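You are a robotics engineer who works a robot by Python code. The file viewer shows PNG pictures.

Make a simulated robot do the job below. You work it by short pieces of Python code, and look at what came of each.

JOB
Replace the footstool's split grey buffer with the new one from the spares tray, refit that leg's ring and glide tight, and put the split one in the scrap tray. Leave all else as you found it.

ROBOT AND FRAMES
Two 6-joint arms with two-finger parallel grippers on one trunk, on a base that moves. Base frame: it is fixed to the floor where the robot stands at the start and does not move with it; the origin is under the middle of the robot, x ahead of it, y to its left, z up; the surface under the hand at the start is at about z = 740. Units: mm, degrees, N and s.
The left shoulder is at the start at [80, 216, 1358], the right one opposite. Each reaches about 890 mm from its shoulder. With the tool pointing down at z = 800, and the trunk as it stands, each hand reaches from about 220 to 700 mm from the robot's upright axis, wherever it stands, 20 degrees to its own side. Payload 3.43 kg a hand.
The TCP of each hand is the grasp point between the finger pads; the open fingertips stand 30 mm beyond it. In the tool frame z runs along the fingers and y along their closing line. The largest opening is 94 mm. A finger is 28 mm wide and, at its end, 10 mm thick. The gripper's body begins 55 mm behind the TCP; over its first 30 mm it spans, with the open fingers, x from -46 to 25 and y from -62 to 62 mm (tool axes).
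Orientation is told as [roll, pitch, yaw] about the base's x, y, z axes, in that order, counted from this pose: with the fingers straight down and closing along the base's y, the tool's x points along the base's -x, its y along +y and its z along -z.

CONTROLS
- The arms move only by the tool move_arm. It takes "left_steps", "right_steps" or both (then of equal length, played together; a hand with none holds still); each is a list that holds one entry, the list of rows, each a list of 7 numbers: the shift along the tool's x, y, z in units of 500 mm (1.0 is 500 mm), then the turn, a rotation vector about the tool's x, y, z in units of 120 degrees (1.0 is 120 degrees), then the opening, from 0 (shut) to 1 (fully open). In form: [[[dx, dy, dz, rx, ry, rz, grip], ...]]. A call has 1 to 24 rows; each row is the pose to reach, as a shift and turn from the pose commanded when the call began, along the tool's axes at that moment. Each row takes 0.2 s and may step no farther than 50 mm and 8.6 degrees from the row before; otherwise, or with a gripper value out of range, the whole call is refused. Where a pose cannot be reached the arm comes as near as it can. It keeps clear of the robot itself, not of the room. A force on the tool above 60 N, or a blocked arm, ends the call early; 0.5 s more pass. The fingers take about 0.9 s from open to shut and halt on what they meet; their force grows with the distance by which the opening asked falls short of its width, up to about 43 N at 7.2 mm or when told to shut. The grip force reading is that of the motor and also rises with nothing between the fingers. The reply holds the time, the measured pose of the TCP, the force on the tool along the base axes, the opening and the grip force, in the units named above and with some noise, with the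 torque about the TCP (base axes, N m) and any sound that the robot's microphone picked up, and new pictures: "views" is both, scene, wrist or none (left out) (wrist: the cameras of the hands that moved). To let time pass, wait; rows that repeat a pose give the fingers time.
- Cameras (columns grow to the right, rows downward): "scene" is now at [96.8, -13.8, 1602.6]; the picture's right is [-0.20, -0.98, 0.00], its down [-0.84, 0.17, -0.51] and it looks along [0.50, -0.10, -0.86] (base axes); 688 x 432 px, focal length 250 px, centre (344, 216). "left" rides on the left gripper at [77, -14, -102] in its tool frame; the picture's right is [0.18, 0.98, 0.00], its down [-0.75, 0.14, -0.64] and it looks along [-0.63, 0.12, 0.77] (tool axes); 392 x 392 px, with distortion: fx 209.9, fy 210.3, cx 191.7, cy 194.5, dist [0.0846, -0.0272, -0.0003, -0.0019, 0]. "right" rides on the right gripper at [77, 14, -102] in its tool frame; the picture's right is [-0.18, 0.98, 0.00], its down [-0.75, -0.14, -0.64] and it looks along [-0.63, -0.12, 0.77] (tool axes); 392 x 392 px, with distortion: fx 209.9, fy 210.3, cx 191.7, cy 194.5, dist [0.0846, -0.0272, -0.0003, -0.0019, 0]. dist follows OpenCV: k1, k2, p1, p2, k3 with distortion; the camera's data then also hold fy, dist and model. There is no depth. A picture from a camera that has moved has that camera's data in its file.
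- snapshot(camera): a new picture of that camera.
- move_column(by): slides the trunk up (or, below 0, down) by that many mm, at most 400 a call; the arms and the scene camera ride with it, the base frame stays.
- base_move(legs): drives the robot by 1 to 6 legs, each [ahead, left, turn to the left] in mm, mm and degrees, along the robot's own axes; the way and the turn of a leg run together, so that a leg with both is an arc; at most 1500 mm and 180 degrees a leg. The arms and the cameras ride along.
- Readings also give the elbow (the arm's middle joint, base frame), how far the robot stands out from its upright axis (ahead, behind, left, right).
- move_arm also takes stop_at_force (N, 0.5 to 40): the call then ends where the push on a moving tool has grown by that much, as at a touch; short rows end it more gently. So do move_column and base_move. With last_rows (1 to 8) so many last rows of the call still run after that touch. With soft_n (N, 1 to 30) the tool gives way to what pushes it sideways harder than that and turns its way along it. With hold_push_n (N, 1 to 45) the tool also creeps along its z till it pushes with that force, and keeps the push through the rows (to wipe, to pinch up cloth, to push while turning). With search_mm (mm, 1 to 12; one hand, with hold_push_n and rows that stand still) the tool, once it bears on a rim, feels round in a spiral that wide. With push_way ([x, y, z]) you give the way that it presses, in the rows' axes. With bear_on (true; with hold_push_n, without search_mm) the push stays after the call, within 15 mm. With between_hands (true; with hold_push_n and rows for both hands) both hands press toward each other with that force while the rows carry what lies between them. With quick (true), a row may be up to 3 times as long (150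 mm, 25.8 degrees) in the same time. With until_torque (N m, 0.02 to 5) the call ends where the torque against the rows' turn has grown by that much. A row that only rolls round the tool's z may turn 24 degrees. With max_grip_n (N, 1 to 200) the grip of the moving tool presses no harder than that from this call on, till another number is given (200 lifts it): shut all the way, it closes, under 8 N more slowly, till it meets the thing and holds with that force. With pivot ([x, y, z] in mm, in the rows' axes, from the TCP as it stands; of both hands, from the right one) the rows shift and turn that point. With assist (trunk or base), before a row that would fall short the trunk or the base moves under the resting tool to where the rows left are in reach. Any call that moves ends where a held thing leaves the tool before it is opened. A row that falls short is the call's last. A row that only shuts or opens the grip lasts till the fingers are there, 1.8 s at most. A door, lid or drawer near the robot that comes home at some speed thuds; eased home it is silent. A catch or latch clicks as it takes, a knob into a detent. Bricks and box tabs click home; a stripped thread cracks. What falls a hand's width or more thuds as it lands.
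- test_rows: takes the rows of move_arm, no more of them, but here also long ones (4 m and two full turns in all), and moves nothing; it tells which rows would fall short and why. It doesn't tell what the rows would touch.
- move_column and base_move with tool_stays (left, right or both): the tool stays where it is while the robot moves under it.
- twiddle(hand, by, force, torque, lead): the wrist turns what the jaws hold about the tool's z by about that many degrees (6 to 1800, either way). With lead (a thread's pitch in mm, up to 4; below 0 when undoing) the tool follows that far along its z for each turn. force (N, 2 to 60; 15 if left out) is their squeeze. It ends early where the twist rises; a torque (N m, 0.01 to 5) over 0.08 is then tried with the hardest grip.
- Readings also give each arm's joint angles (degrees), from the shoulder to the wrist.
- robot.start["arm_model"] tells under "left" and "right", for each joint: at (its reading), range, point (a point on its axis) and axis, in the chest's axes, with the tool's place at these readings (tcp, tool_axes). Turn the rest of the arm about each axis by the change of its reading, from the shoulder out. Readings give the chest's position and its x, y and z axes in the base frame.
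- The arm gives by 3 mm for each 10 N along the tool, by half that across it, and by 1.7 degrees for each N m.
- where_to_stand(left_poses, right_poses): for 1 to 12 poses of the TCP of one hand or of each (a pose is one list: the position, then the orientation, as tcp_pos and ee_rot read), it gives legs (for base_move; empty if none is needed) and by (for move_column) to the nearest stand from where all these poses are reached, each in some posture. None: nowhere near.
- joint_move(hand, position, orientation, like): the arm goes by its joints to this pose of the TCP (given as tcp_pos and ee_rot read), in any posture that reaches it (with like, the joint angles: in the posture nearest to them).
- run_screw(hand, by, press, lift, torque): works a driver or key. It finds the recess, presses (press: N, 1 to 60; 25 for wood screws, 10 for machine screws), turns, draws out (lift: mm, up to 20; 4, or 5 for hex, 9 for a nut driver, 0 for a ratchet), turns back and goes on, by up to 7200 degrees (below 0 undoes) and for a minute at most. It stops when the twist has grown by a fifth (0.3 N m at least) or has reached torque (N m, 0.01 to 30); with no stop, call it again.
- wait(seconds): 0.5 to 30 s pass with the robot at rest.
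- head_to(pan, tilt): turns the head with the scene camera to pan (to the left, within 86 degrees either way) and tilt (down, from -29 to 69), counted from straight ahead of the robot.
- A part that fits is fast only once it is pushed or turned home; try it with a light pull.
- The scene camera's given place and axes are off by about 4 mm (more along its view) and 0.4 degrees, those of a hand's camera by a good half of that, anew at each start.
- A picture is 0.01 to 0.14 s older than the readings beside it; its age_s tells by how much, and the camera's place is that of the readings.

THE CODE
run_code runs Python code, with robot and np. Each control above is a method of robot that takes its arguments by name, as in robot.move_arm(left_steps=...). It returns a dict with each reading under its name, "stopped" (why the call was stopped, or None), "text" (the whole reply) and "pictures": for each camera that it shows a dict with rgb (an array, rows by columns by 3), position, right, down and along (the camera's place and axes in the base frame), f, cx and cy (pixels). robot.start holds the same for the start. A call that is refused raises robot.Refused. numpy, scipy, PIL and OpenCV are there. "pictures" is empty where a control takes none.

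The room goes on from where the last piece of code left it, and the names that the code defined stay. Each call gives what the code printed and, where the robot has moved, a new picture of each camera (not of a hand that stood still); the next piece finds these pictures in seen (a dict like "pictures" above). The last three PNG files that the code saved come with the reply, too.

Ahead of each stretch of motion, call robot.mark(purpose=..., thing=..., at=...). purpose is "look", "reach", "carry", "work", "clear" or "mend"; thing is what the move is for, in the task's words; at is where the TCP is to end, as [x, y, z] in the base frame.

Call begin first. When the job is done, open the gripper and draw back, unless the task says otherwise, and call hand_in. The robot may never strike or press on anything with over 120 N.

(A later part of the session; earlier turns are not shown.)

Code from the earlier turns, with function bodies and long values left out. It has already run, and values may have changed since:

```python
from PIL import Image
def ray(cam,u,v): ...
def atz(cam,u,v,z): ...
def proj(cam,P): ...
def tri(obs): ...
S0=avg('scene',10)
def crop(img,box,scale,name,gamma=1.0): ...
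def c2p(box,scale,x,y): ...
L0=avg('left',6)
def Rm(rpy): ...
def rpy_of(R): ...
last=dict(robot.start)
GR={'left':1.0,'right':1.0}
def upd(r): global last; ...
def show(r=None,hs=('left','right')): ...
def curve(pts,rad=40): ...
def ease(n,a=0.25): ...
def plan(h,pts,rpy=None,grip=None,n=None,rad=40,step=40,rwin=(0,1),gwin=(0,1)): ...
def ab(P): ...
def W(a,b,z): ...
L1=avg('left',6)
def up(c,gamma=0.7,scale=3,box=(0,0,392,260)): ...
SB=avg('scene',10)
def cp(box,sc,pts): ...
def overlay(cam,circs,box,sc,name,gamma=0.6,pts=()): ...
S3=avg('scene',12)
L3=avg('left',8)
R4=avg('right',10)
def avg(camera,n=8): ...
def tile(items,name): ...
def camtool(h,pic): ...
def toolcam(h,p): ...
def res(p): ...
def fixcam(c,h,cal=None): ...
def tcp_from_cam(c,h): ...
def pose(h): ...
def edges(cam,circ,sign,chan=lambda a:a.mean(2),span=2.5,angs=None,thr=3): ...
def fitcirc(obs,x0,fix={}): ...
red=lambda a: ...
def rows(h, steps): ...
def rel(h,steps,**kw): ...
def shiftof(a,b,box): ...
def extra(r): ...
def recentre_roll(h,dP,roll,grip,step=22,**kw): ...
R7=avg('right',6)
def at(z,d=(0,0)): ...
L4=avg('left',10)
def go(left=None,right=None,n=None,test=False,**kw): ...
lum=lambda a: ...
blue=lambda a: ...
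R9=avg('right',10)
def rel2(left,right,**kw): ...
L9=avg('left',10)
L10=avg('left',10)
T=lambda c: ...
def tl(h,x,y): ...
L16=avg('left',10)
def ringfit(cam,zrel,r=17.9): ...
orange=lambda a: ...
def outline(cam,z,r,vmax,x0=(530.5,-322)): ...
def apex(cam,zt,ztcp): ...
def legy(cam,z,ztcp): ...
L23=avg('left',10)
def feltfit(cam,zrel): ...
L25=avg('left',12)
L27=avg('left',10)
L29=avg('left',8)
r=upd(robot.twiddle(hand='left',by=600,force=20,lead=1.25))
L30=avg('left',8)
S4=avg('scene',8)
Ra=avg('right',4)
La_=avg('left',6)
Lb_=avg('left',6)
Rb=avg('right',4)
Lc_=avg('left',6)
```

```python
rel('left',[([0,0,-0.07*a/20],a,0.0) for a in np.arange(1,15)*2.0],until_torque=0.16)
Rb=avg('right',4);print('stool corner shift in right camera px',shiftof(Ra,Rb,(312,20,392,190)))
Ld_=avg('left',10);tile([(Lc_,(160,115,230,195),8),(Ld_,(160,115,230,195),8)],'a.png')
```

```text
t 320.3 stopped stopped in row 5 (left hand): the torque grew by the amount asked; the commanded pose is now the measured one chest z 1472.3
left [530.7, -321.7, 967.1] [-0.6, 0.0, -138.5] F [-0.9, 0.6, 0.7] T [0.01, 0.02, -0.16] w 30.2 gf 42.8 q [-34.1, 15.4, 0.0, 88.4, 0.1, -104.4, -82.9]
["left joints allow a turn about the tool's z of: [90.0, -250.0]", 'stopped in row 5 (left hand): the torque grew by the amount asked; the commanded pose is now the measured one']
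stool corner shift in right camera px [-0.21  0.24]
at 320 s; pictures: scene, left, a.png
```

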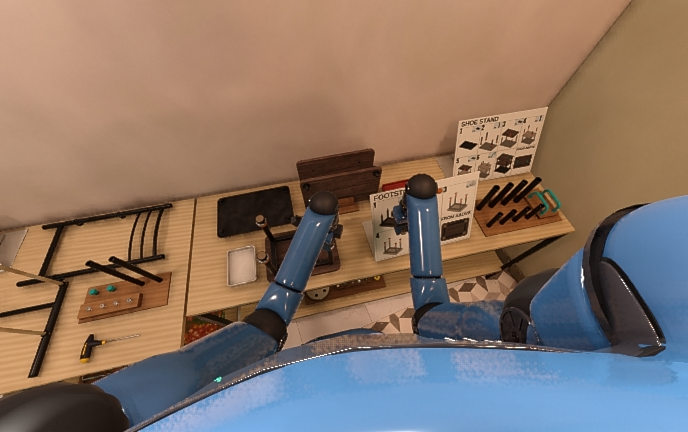

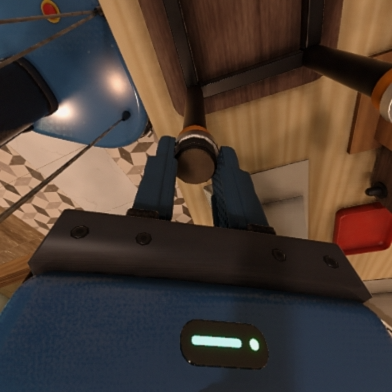

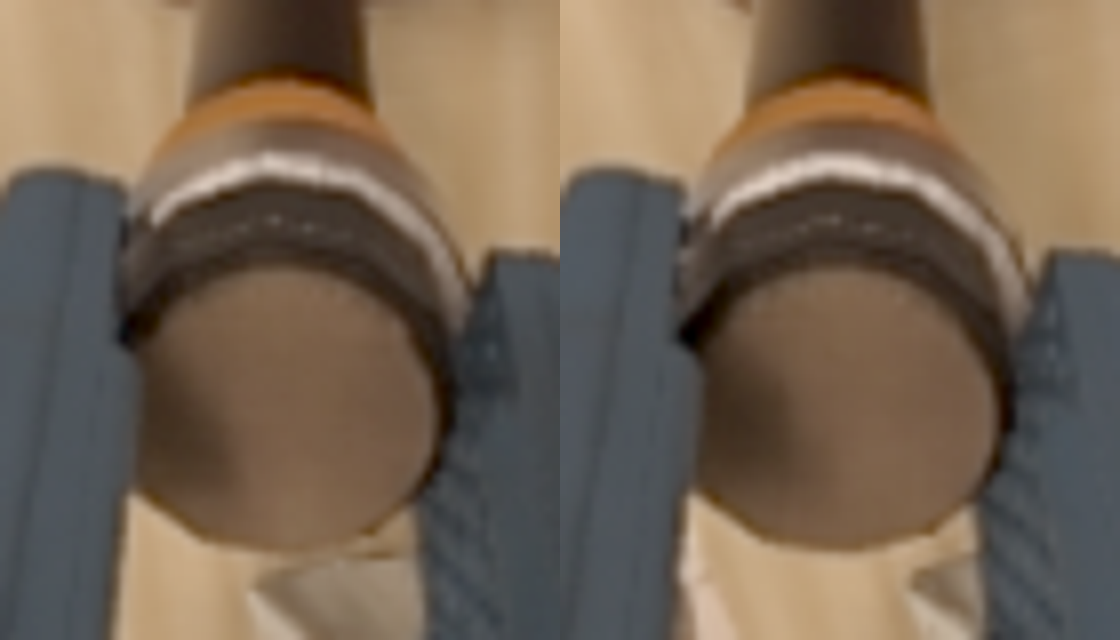

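```python
crop(Ld_['rgb'],(230,150,392,290),7,'a.png',0.6)
crop(Lc_['rgb'],(200,150,392,290),6,'b.png',0.6)
crop(L3['rgb'],(0,0,10,10),1,'c.png')
crop(R4['rgb'],(0,60,150,280),5,'c.png',0.6)
```

```text
at 320 s; pictures: a.png, b.png, c.png
```

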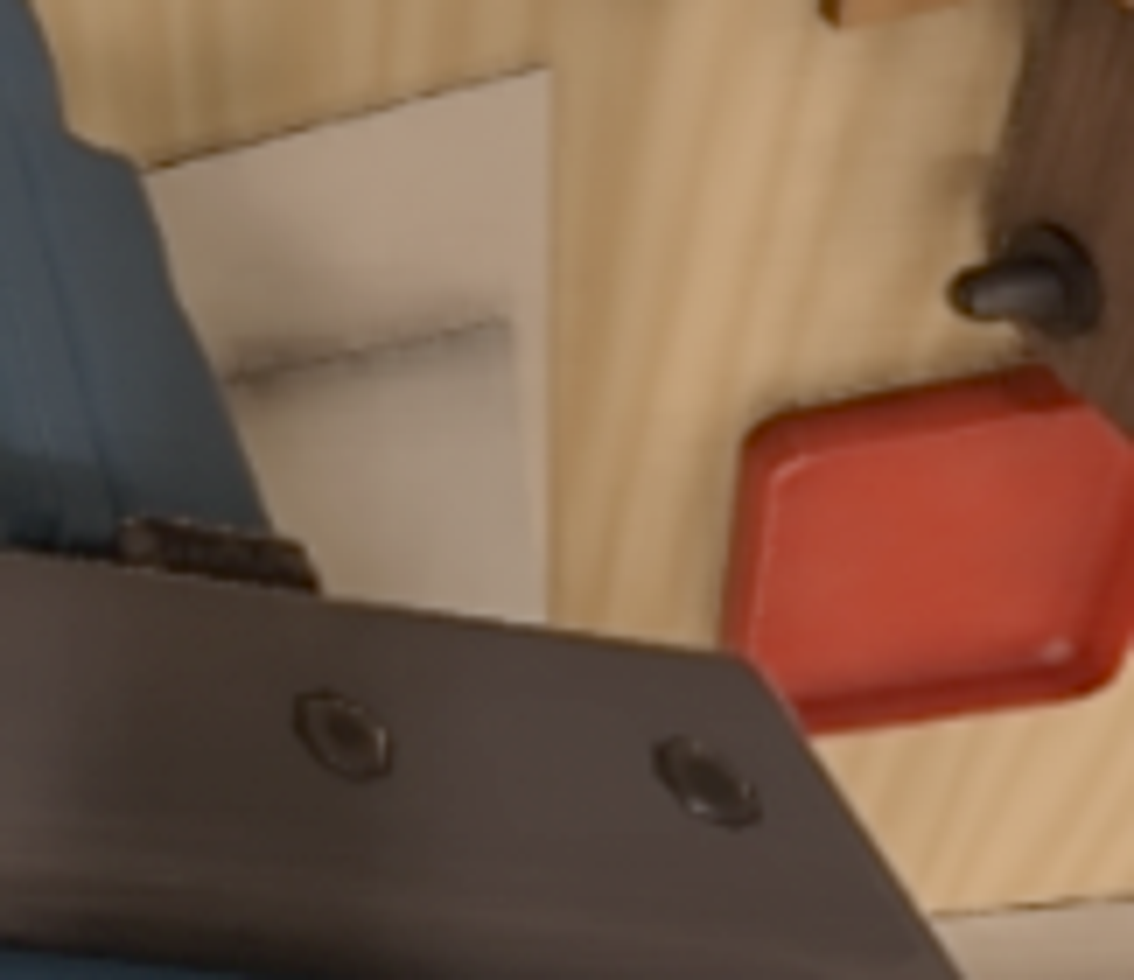

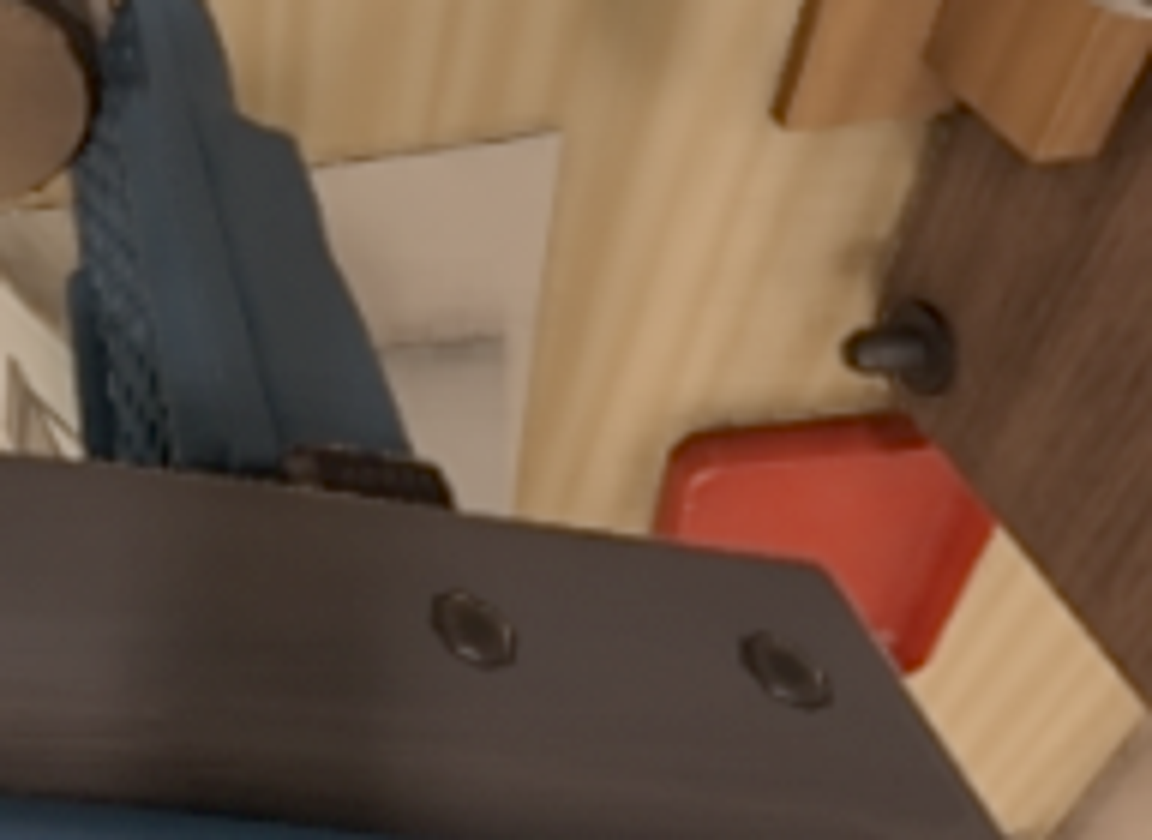

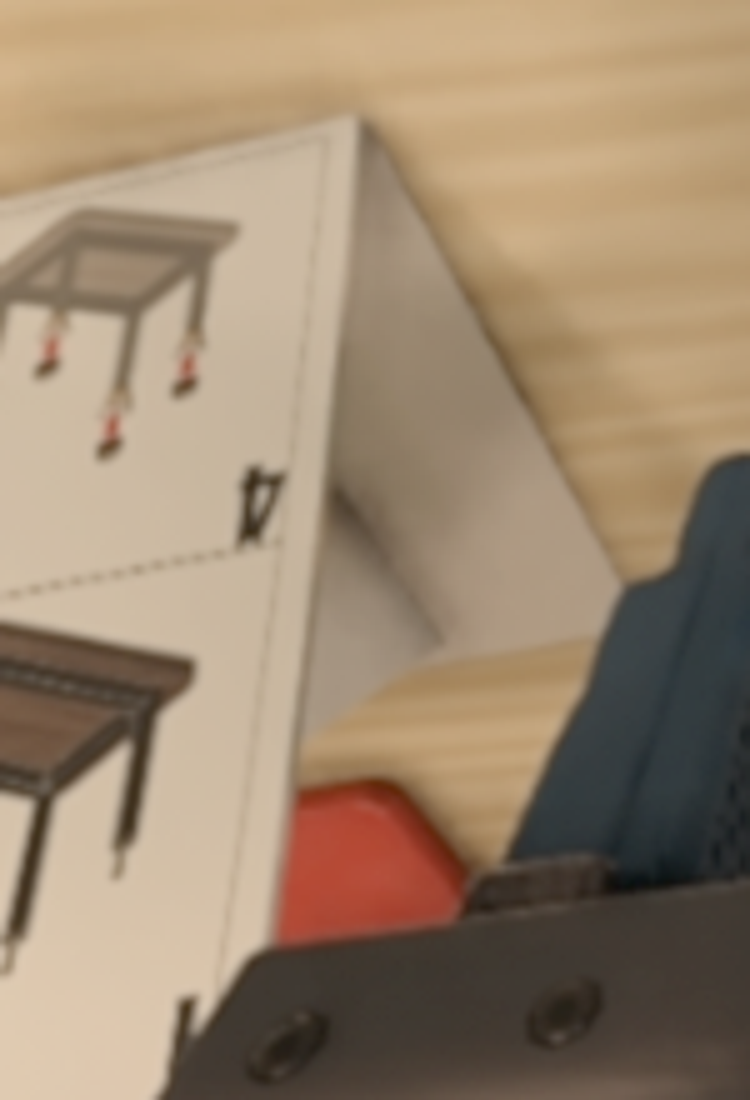

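```python
kd=fixcam(Ld_,'left');Bd=(230,150)
for n,(x,y,z) in dict(rim_near_left=(742,432,758),rim_far_left=(1050,365,758),rim_far_right=(1115,690,758),rim_right_mid=(810,738,758),floor_nl=(780,462,742),floor_fr=(1075,650,742),sign_base_back=(550,68,742),strut=(510,320,742),peg=(955,295,775),shelf_foot=(990,230,745)).items():
    print(n,ab(atz(kd,*c2p(Bd,7,x,y),z)))
tl_,er=tri([(S0,*c2p((410,140),8,470,142)),(S3,*c2p((350,150),12,235,543))]);print('sign top left',ab(tl_),er)
tr_,er=tri([(S0,*c2p((440,100),5,842,345)),(S3,*c2p((440,100),7,278,498))]);print('sign top right',ab(tr_),er)
for z in (990,1000,1010): print(z,ab(atz(S3,*c2p((350,150),12,235,543),z)),ab(atz(S3,*c2p((440,100),7,278,498),z)))
print('front shelf top right',[ (ab(p),e) for p,e in [tri([(S0,*c2p((440,100),5,228,195)),(S3,*c2p((350,150),12,378,215))])]])
print('back shelf top right',[ (ab(p),e) for p,e in [tri([(S0,*c2p((440,100),5,210,103)),(S3,*c2p((350,150),12,295,-5))])]])
print('tray far rim',ab(atz(S3,*c2p((350,150),12,388,418),758)),ab(atz(S3,*c2p((350,150),12,730,347),758)))
print('wall',ab(atz(S3,*c2p((350,150),12,700,135),742)))
# base front from the hand camera
k9=fixcam(R9,'right')
for z in(200,300,400): print('base front',z,ab(atz(k9,258,60,z)),ab(atz(k9,258,10,z)))
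print('bench edge',ab(atz(k9,249,60,742)))
crop(R9['rgb'],(220,0,392,200),5,'a.png',0.7);crop(Ld_['rgb'],(0,0,180,200),5,'b.png',0.7)
```

```text
rim_near_left [ 816. -401.  758.]
rim_far_left [ 889. -395.  758.]
rim_far_right [ 940. -557.  758.]
rim_right_mid [ 854. -563.  758.]
floor_nl [ 838. -437.  742.]
floor_fr [ 938. -557.  742.]
sign_base_back [ 767. -273.  742.]
strut [ 761. -356.  742.]
peg [ 848. -344.  775.]
shelf_foot [ 874. -354.  745.]
sign top left [ 721. -274. 1010.] [array([-0.2, -0.1]), array([0.2, 0.1])]
sign top right [ 732. -685. 1021.] [array([0.1, 0. ]), array([-0.1, -0. ])]
990 [ 734. -279.  990.] [ 753. -712.  990.]
1000 [ 728. -277. 1000.] [ 746. -704. 1000.]
1010 [ 721. -274. 1010.] [ 739. -695. 1010.]
front shelf top right [(array([ 859., -361.,  975.]), [array([0.3, 0.2]), array([-0.3, -0.1])])]
back shelf top right [(array([ 961., -361.,  973.]), [array([0.5, 0.3]), array([-0.6, -0.2])])]
tray far rim [ 932. -417.  758.] [ 937. -562.  758.]
wall [1061. -597.  742.]
base front 200 [394. -17. 200.] [ 399. -145.  200.]
base front 300 [417. -36. 300.] [ 421. -150.  300.]
base front 400 [440. -55. 400.] [ 444. -154.  400.]
bench edge [ 531. -122.  742.]
at 320 s; pictures: a.png, b.png
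```

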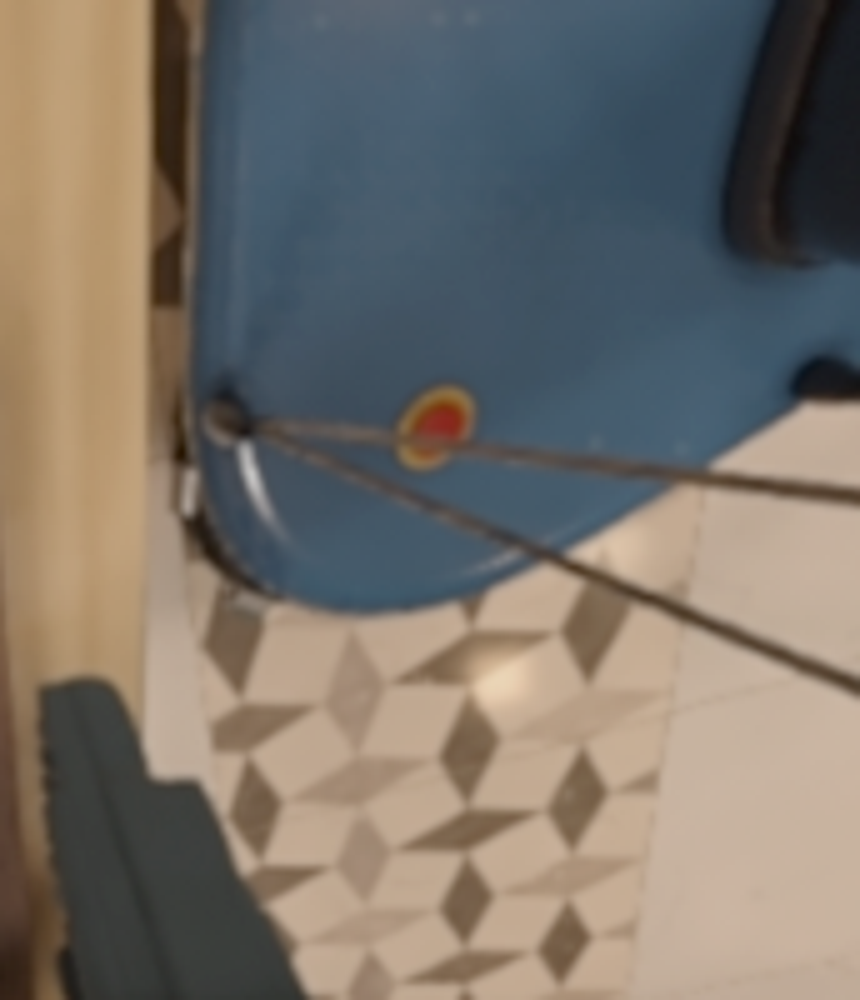

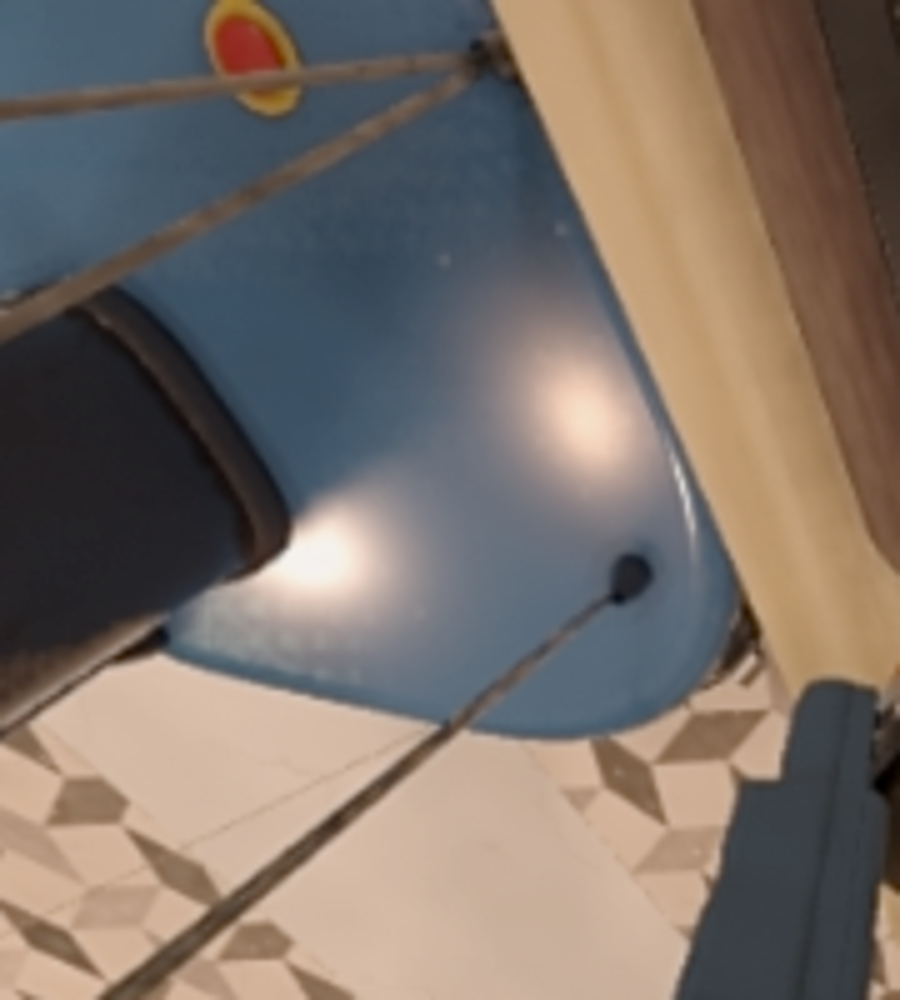

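```python
crop(SB['rgb'],(280,198,330,245),20,'a.png',0.8)
Bs=(205,160)
for n,pts in dict(blue=[(704,612),(812,614),(857,505),(752,503)],yellow=[(778,478),(882,482),(920,390),(818,388)]).items():
    print(n,[ab(atz(SB,*c2p(Bs,8,x,y),760))[:2].tolist() for x,y in pts])
Image.fromarray(np.hstack([(255*(c['rgb'][::-1,::-1]/255.)**0.55).astype(np.uint8) for c in (L27,L29)])).resize((1568,784),Image.BICUBIC).save('b.png')
Image.fromarray(np.hstack([(255*(c['rgb'][::-1,::-1]/255.)**0.55).astype(np.uint8) for c in (L23,L9)])).resize((1568,784),Image.BICUBIC).save('c.png')
```

```text
blue [[-586.0, 1349.0], [-497.0, 1364.0], [-510.0, 1529.0], [-604.0, 1514.0]]
yellow [[-594.0, 1558.0], [-499.0, 1570.0], [-510.0, 1739.0], [-611.0, 1723.0]]
at 320 s; pictures: a.png, b.png, c.png
```

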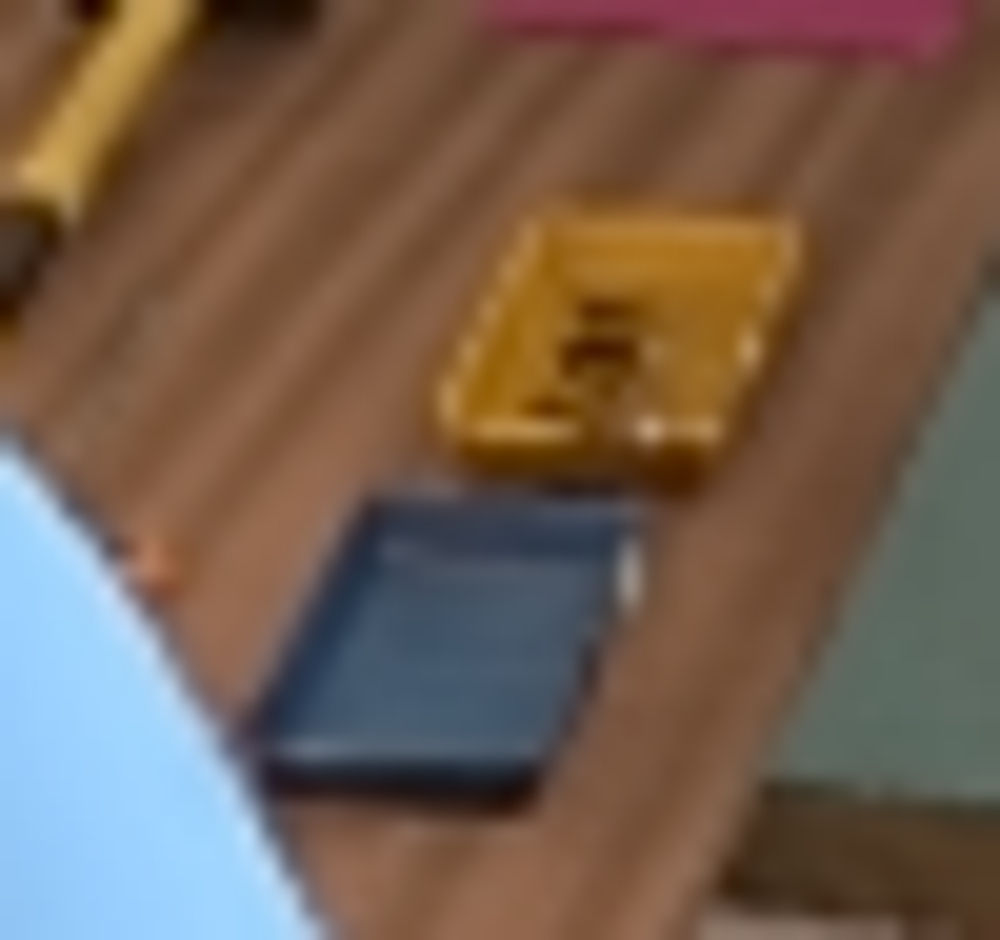

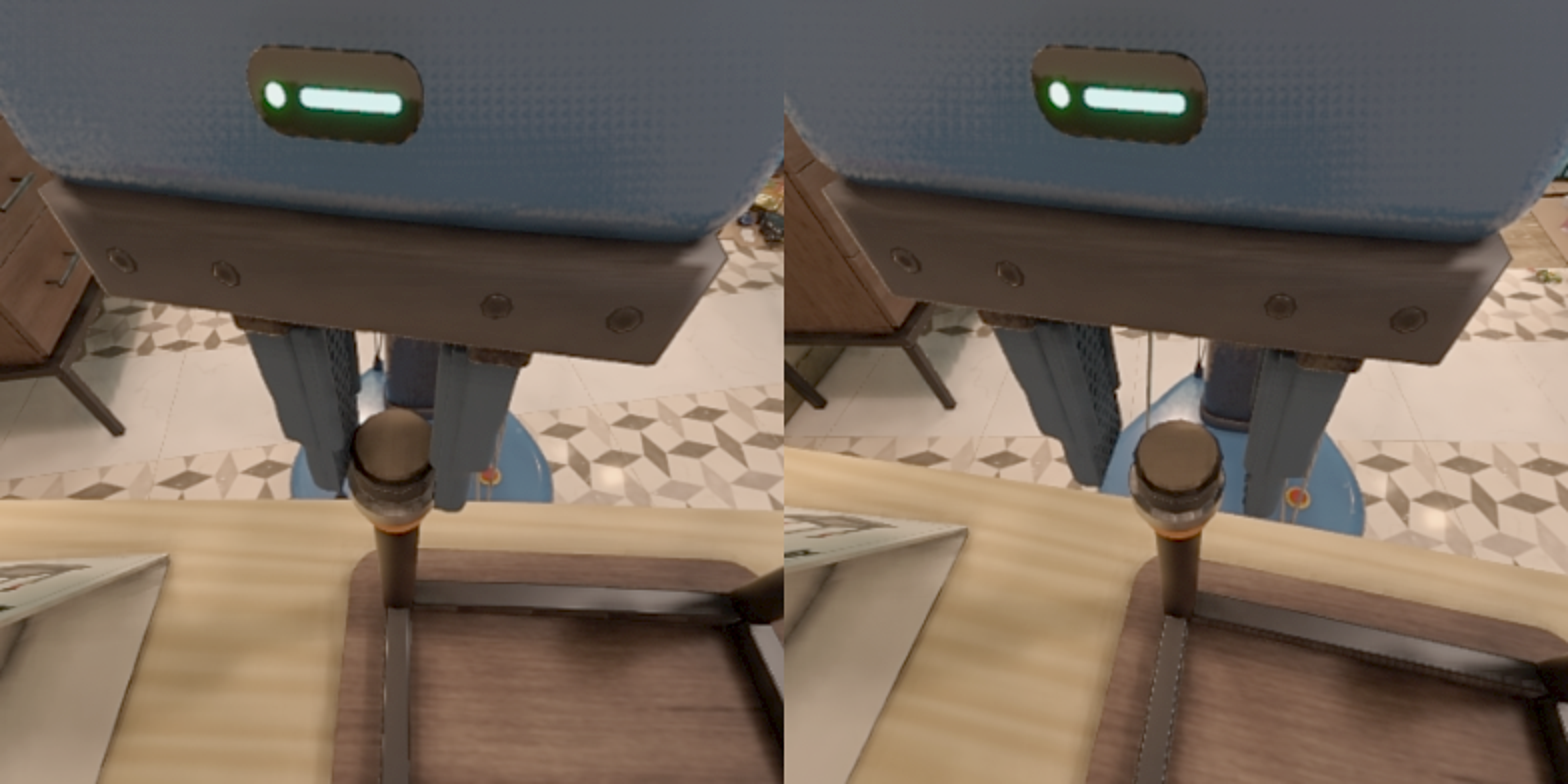

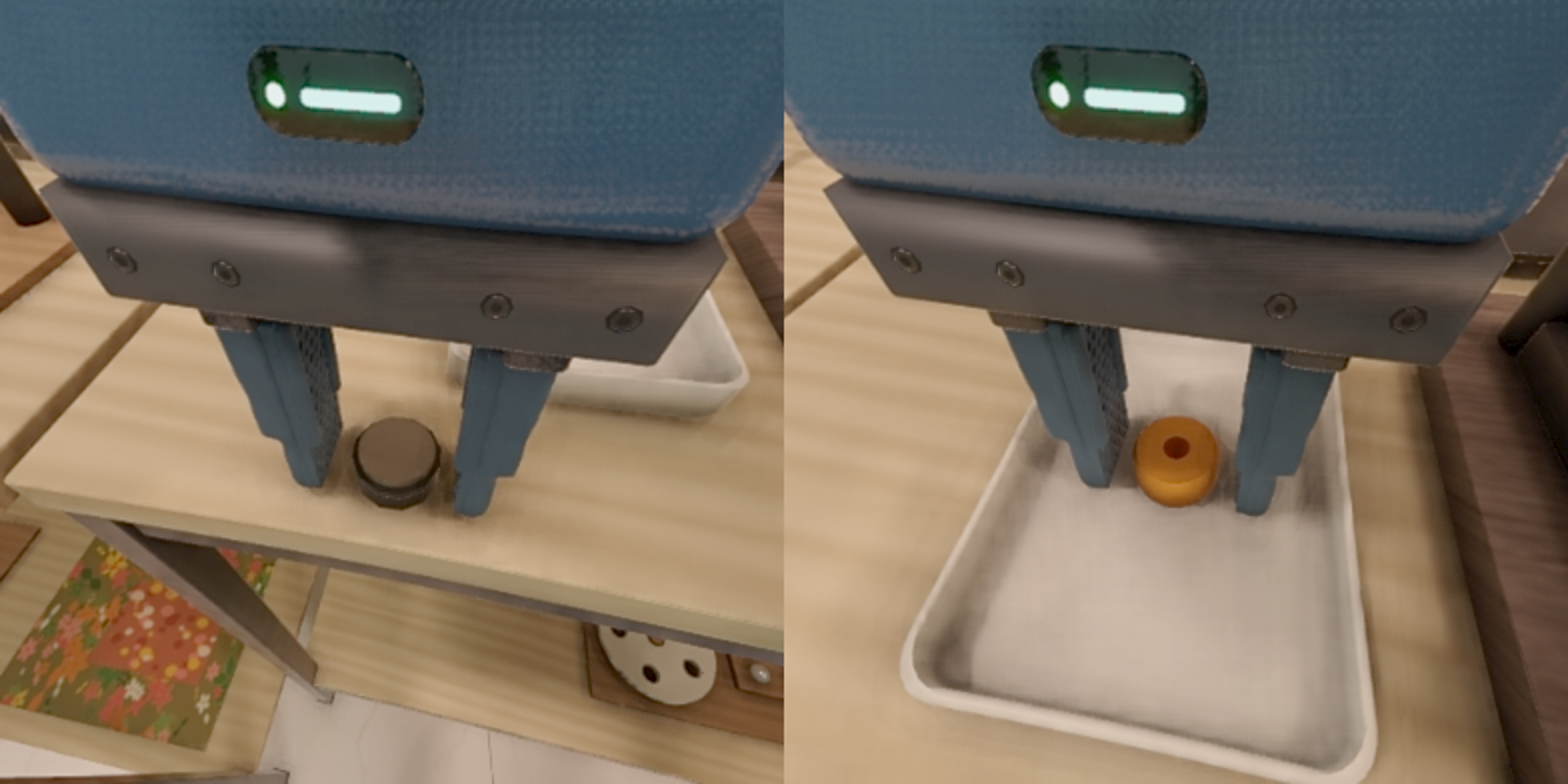

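```python
def flip(c,box,sc,g=0.6):
    x0,y0,x1,y1=box;a=(255*(c['rgb'][y0:y1,x0:x1][::-1,::-1]/255.)**g).astype(np.uint8)
    return np.array(Image.fromarray(a).resize(((x1-x0)*sc,(y1-y0)*sc),Image.BICUBIC))
Image.fromarray(np.hstack([flip(L25,(312,100,392,220),7),flip(L4,(312,100,392,220),7)])).save('a.png')
Image.fromarray(np.hstack([flip(L25,(0,150,60,240),8),flip(R7,(20,190,110,280),8)])).save('b.png')
k=fixcam(L10,'left')
crop(L10['rgb'],(100,0,320,230),4,'c.png',0.7)
```

```text
at 320 s; pictures: a.png, b.png, c.png
```

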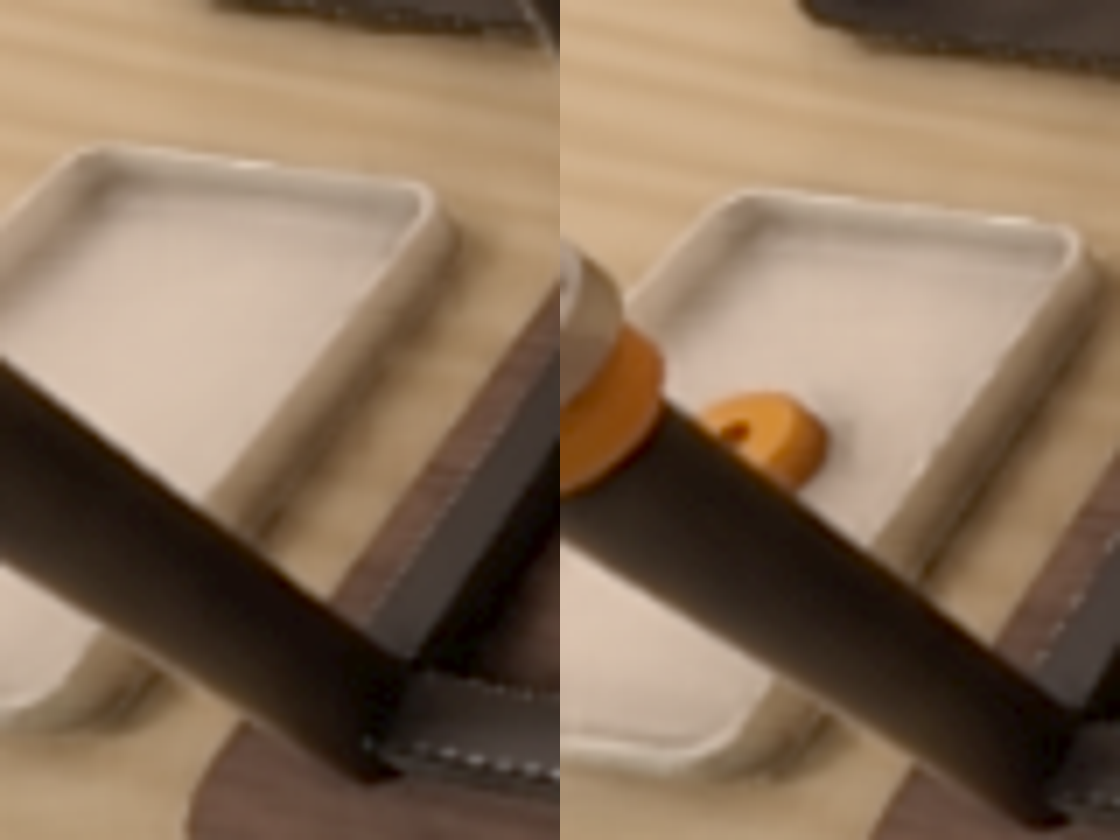

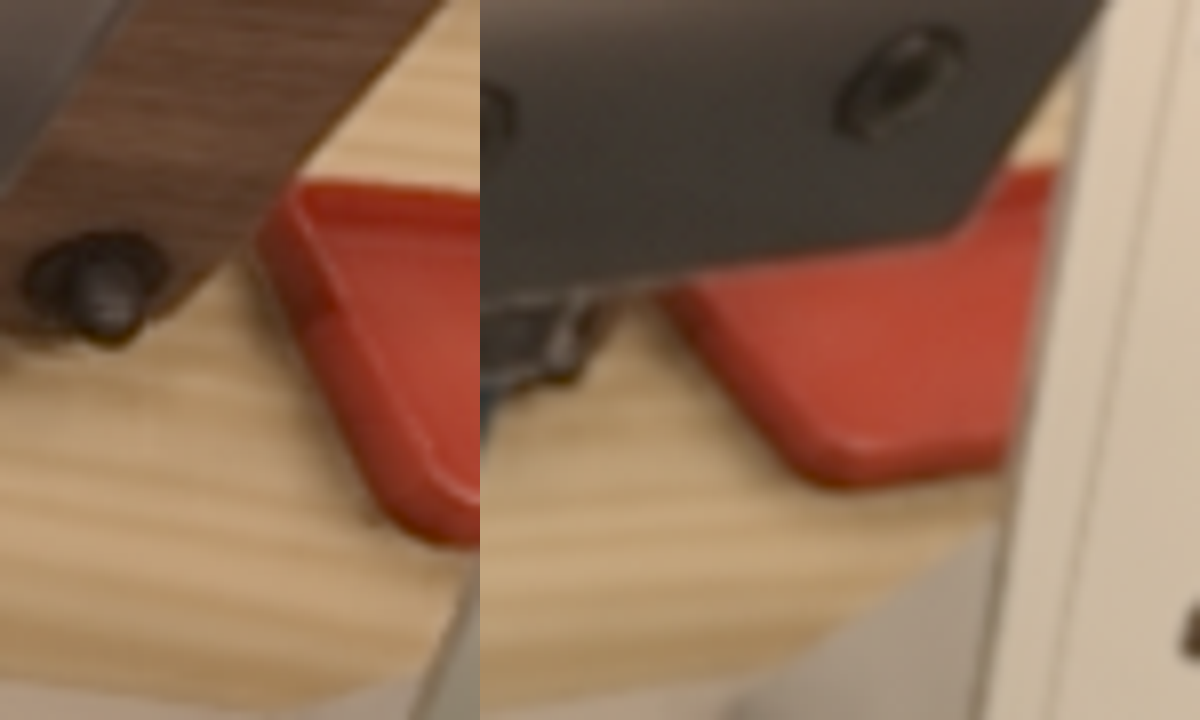

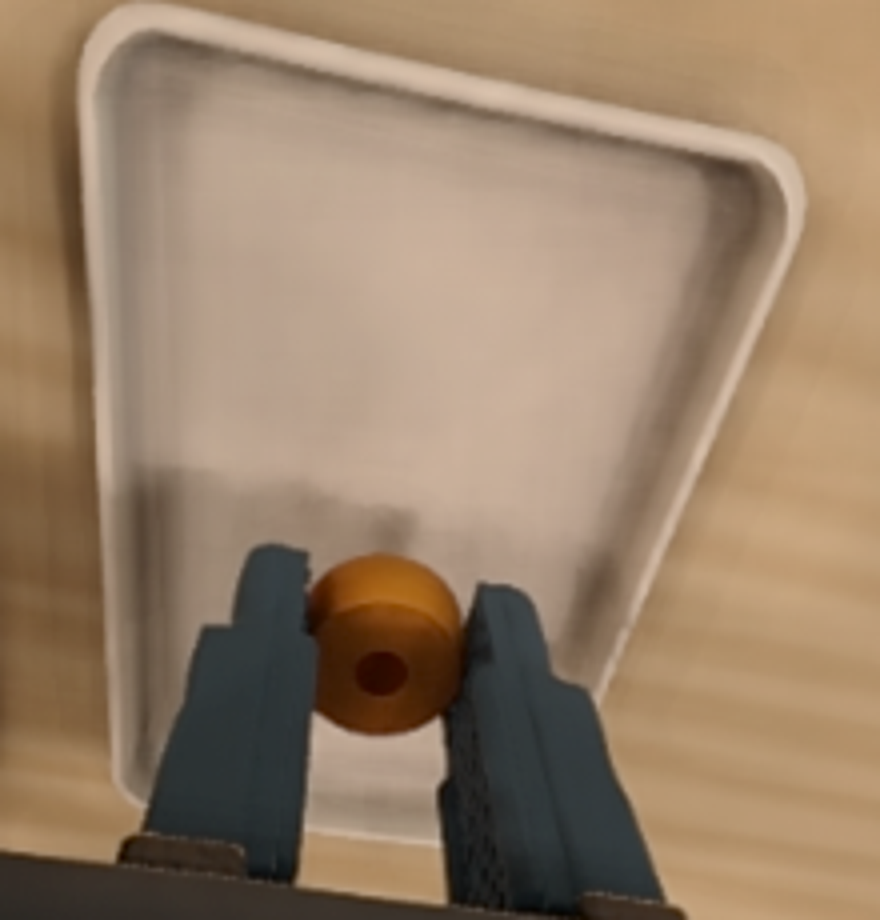

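```python
def unup(x,y,sc=3,box=(0,0,392,260)): return box[2]-1-((x+.5)/sc-.5), box[3]-1-((y+.5)/sc-.5)
k1=fixcam(L1,'left');k0=fixcam(L0,'left')
print('leg foot',ab(atz(k1,*unup(515,497),0)),ab(atz(k0,*unup(338,580,2,(0,0,392,392)),0)))
p,e=tri([(k1,*unup(508,458)),(k0,*unup(333,548,2,(0,0,392,392))),(fixcam(L16,'left'),250,107)]);print('shelf corner',ab(p),e)
# shelf front edge: intersect planes from two cameras
for z in(150,200,250,300):
    print(z,ab(atz(k1,*unup(700,600),z)),ab(atz(k1,*unup(950,775),z)),ab(atz(S0,340,275.5,z)),ab(atz(S3,330,312,z)))
kd=fixcam(Ld_,'left');k9=fixcam(R9,'right')
p,e=tri([(k9,*c2p((220,0),5,437,428)),(kd,*c2p((0,0),5,252,50)),(fixcam(L29,'left'),135,143)]);print('base button',ab(p),e,'robot',ab([125.1,-121.9,0]))
p,e=tri([(k9,*c2p((220,0),5,228,420)),(kd,*c2p((0,0),5,490,58))]);print('stay anchor',ab(p),e)
S5=avg('scene',8)
crop(S5['rgb'],(380,160,480,340),6,'a.png',0.8)
crop(S3['rgb'],(230,250,530,350),4,'b.png',0.7)
print(last['right_joint angles'],last['right_elbow'],last['right_tcp_pos'],last['chest position'])
```

```text
leg foot [528. 420.   0.] [531. 421.   0.]
shelf corner [ 247.  -30. 1654.] [array([7.6, 8.1]), array([ -0.2, -17.2]), array([-2.7,  9.6])]
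150 [536. 110. 150.] [ 541. -189.  150.] [532. 120. 150.] [518. -57. 150.]
200 [526. 112. 200.] [ 531. -172.  200.] [517. 117. 200.] [510. -58. 200.]
250 [517. 114. 250.] [ 522. -154.  250.] [502. 113. 250.] [502. -59. 250.]
300 [508. 116. 300.] [ 512. -137.  300.] [487. 110. 300.] [493. -60. 300.]
base button [233.  82. 246.] [array([ 0.1, -0.2]), array([0.4, 0.3]), array([-0.3,  0.1])] robot [161. -68.   0.]
stay anchor [384.  38. 297.] [array([1.8, 0.4]), array([2.4, 0.2])]
[10.7, 2.1, 0.0, 110.9, 0.0, -112.9, -11.2] [161.8, -380.0, 1111.3] [425.0, -545.1, 995.7] [125.7, -125.0, 1472.3]
at 320 s; pictures: a.png, b.png
```

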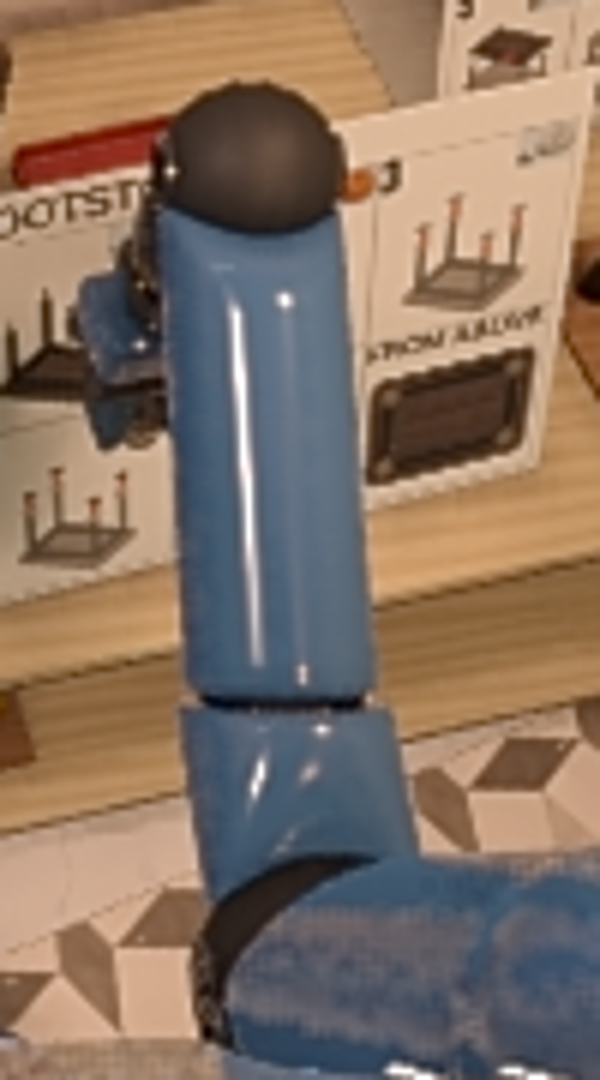

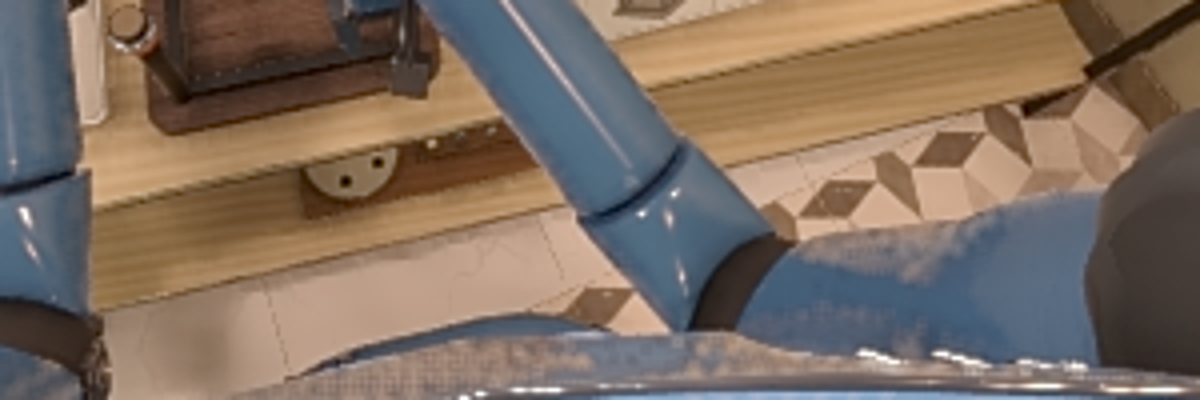

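```python
P,_=pose('left')
robot.mark(purpose='clear',thing='glide',at=[float(v) for v in W(376,262,1002)])
rel('left',[([0,0,0],0,0.6)])
r=upd(robot.move_column(by=34));show(r)
L31=avg('left',10);crop(L31['rgb'],(140,80,392,250),4,'a.png',0.6)
L=dict(pts=[W(530,-20,1003),W(376,262,1000)],rpy=[0,0,-25],grip=1.0,rad=80)
Rr=dict(pts=[W(660,-337,1055),W(725,-312,1082),W(798,-286,1085)],rpy=[0,0,-21.2],rad=30)
print(go(L,Rr,test=True))
```

```text
t 321.1 stopped None chest z 1472.3
left [531.0, -321.9, 966.7] [-0.7, -0.1, -137.8] F [-0.3, 0.3, -0.7] T [0.01, 0.01, 0.01] w 56.1 gf 0.1 q [-34.1, 15.4, 0.0, 88.3, 0.1, -104.4, -82.4]
["left joints allow a turn about the tool's z of: [90.0, -250.0]"]
t 322.2 stopped None chest z 1502.9
left [530.7, -322.0, 1000.1] [-0.7, -0.1, -137.8] F [-0.2, 0.2, -0.8] T [-0.04, 0.01, -0.02] w 56.1 gf 0.0 q [-34.1, 15.4, 0.0, 88.8, 0.1, -104.9, -82.3]
right [424.0, -544.7, 1029.8] [0.0, -0.1, -21.0] F [-0.2, 0.0, 0.4] T [-0.01, -0.03, 0.02] w 28.4 gf 15.3 q [10.7, 2.2, 0.0, 111.3, 0.0, -113.3, -11.2]
left hand would fall short: row 15, 16, 17, 18, 19 (row 15: the arm would meet the robot's body; short by 13.0 mm and 3.0 degrees; no clear posture reaches the last pose from here; it does with the base 0.0 mm ahead and 100.0 to the left; it does with the tool turned by [28.0, 10.0, 0.0] degrees about the base axes; with assist the robot looks for a place from which the rows are in reach)
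at 322 s; pictures: scene, right, left, a.png
```

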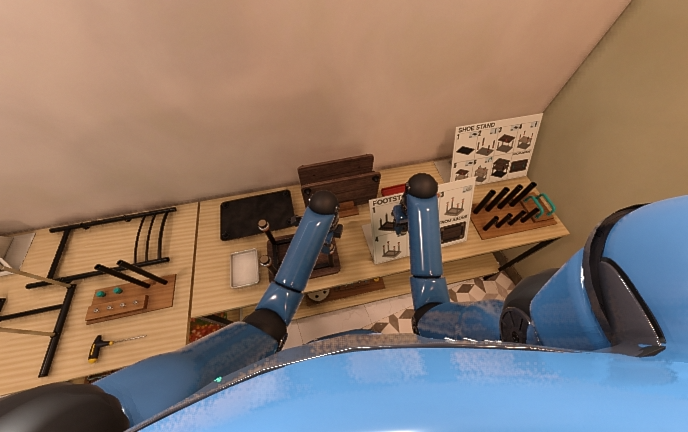

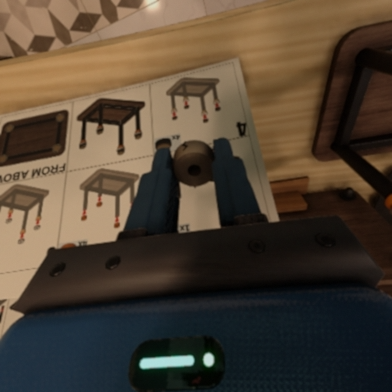

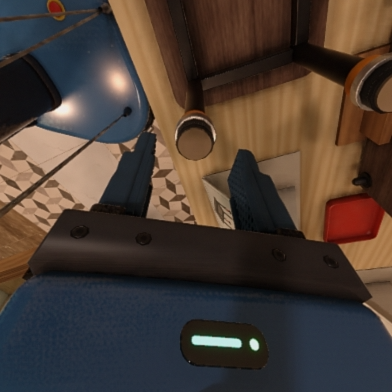

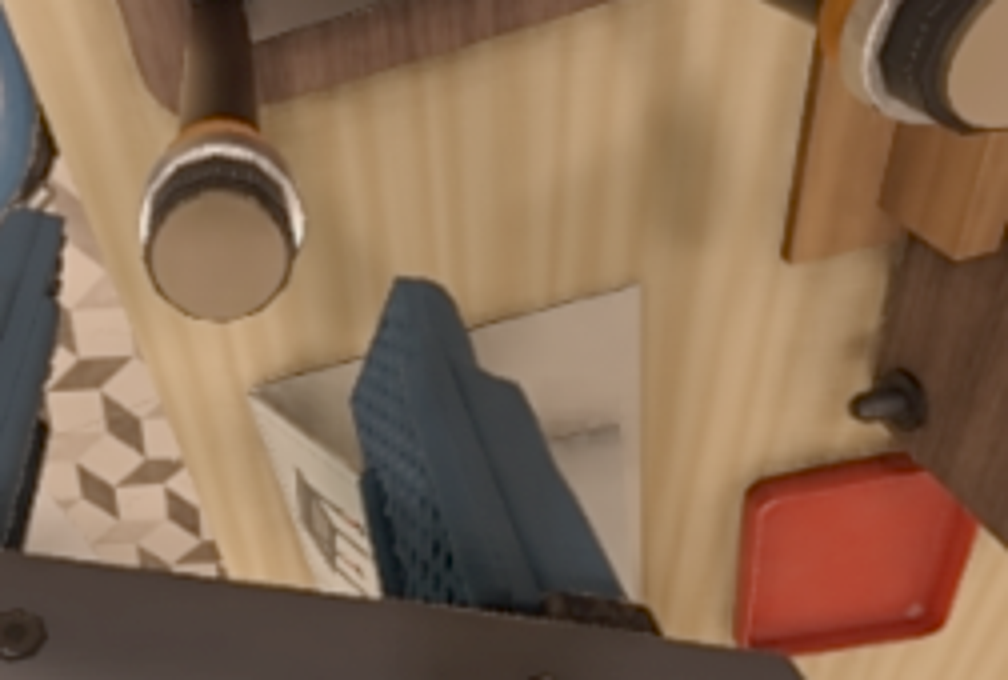

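```python
for a,b in[(420,380),(430,400),(440,420)]:
    L=dict(pts=[W(535,10,1003),W(a,b,1000)],rpy=[0,0,-25],grip=1.0,rad=120)
    t=go(L,Rr,test=True);print(a,b,t[:150])
    if 'every row' in t: break
robot.mark(purpose='carry',thing='split buffer (to the scrap tray)',at=[float(v) for v in W(895,-492,780)])
if 'every row' in t: go(L,Rr)
R12=avg('right',10);Image.fromarray(flip(R12,(0,0,392,260),3)).save('a.png')
```

```text
420 380 every row is in reach
t 326.5 stopped None chest z 1503.0
left [531.9, 204.1, 999.5] [-0.3, 0.1, -25.2] F [0.1, -0.2, 0.4] T [0.03, 0.02, -0.06] w 93.5 gf 0.2 q [53.3, -8.0, 0.0, 116.6, 0.1, -108.7, -57.0]
right [641.5, -555.9, 1083.7] [0.0, -0.2, -21.0] F [0.7, 0.7, -0.1] T [-0.02, 0.01, 0.0] w 28.4 gf 15.3 q [-0.3, 35.8, 0.0, 71.3, 0.0, -106.9, -0.3]
at 326 s; pictures: scene, right, left, a.png
```

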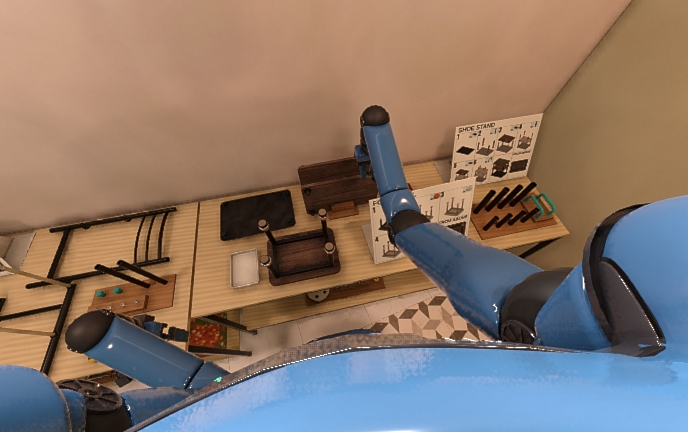

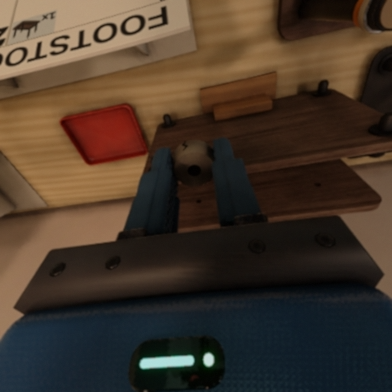

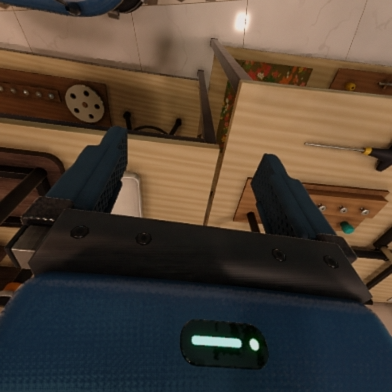

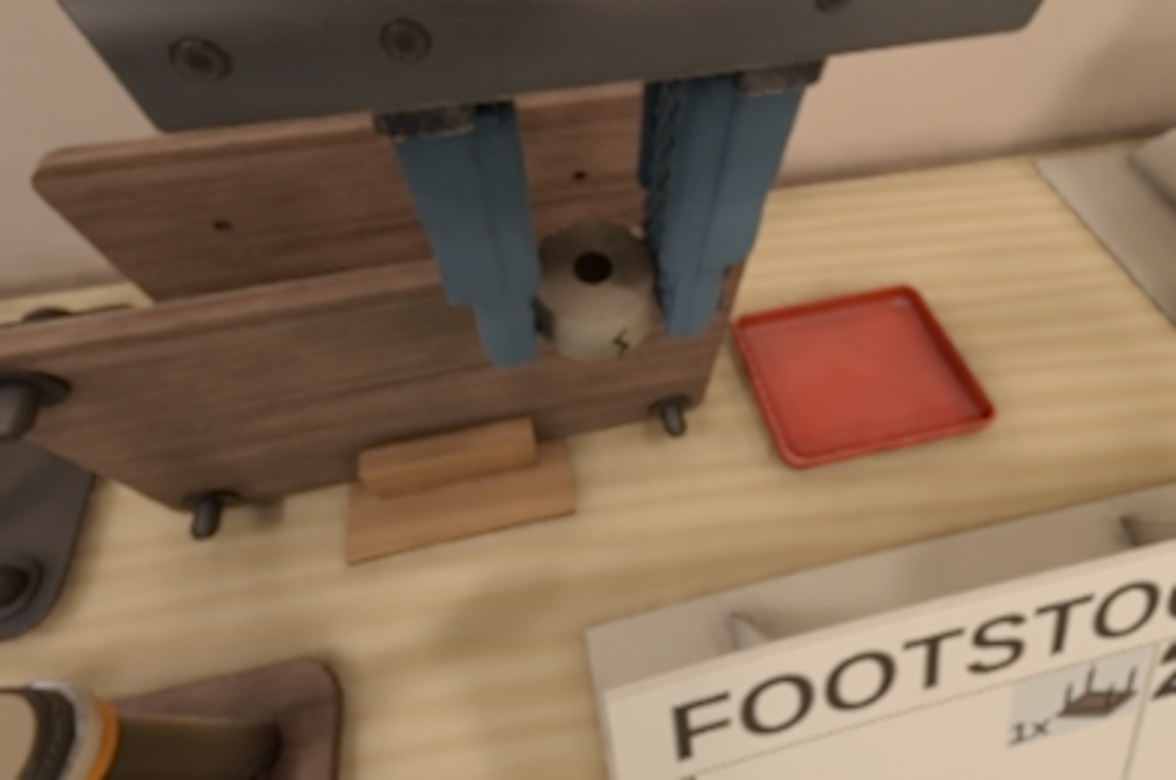

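```python
k=fixcam(R12,'right')
for n,(x,y) in dict(nl=(785,470),nr=(1000,415),fr=(912,283),fl=(727,320)).items(): print(n,ab(atz(k,*unup(x,y),756)))
p,e=tri([(k,*unup(604,697)),(S0,*c2p((410,140),8,470,142)),(S3,*c2p((350,150),12,235,543))]);print('sign top left',ab(p),e)
for z in(1000,1010,1020): print(z,ab(atz(k,*unup(604,697),z)),ab(atz(k,*unup(1170,548),z)))
print('shelf top right',ab(atz(k,*unup(750,235),975)),'foot',ab(atz(k,*unup(705,400),745)))
def armpts(r,h='right'):
    P=np.array(r[h+'_tcp_pos']);Rt=Rm(r[h+'_ee_rot']);wr=P-205*Rt[:,2];q=r[h+'_joint angles']
    return ab(wr),q[1]+q[3]-90,ab(r[h+'_elbow'])
print(armpts(last))
```

```text
nl [ 829. -414.  756.]
nr [ 840. -567.  756.]
fr [ 944. -562.  756.]
fl [ 937. -412.  756.]
sign top left [ 729. -278. 1001.] [array([-1.5, -1.9]), array([-0.7,  0.2]), array([ 0.2, -0.5])]
1000 [ 730. -277. 1000.] [ 736. -421. 1000.]
1010 [ 730. -277. 1010.] [ 735. -413. 1010.]
1020 [ 729. -276. 1020.] [ 734. -405. 1020.]
shelf top right [ 862. -362.  975.] foot [ 885. -380.  745.]
(array([ 798., -286., 1289.]), 17.099999999999994, array([ 487., -284., 1230.]))
at 326 s; pictures: none, as the robot has not moved
```

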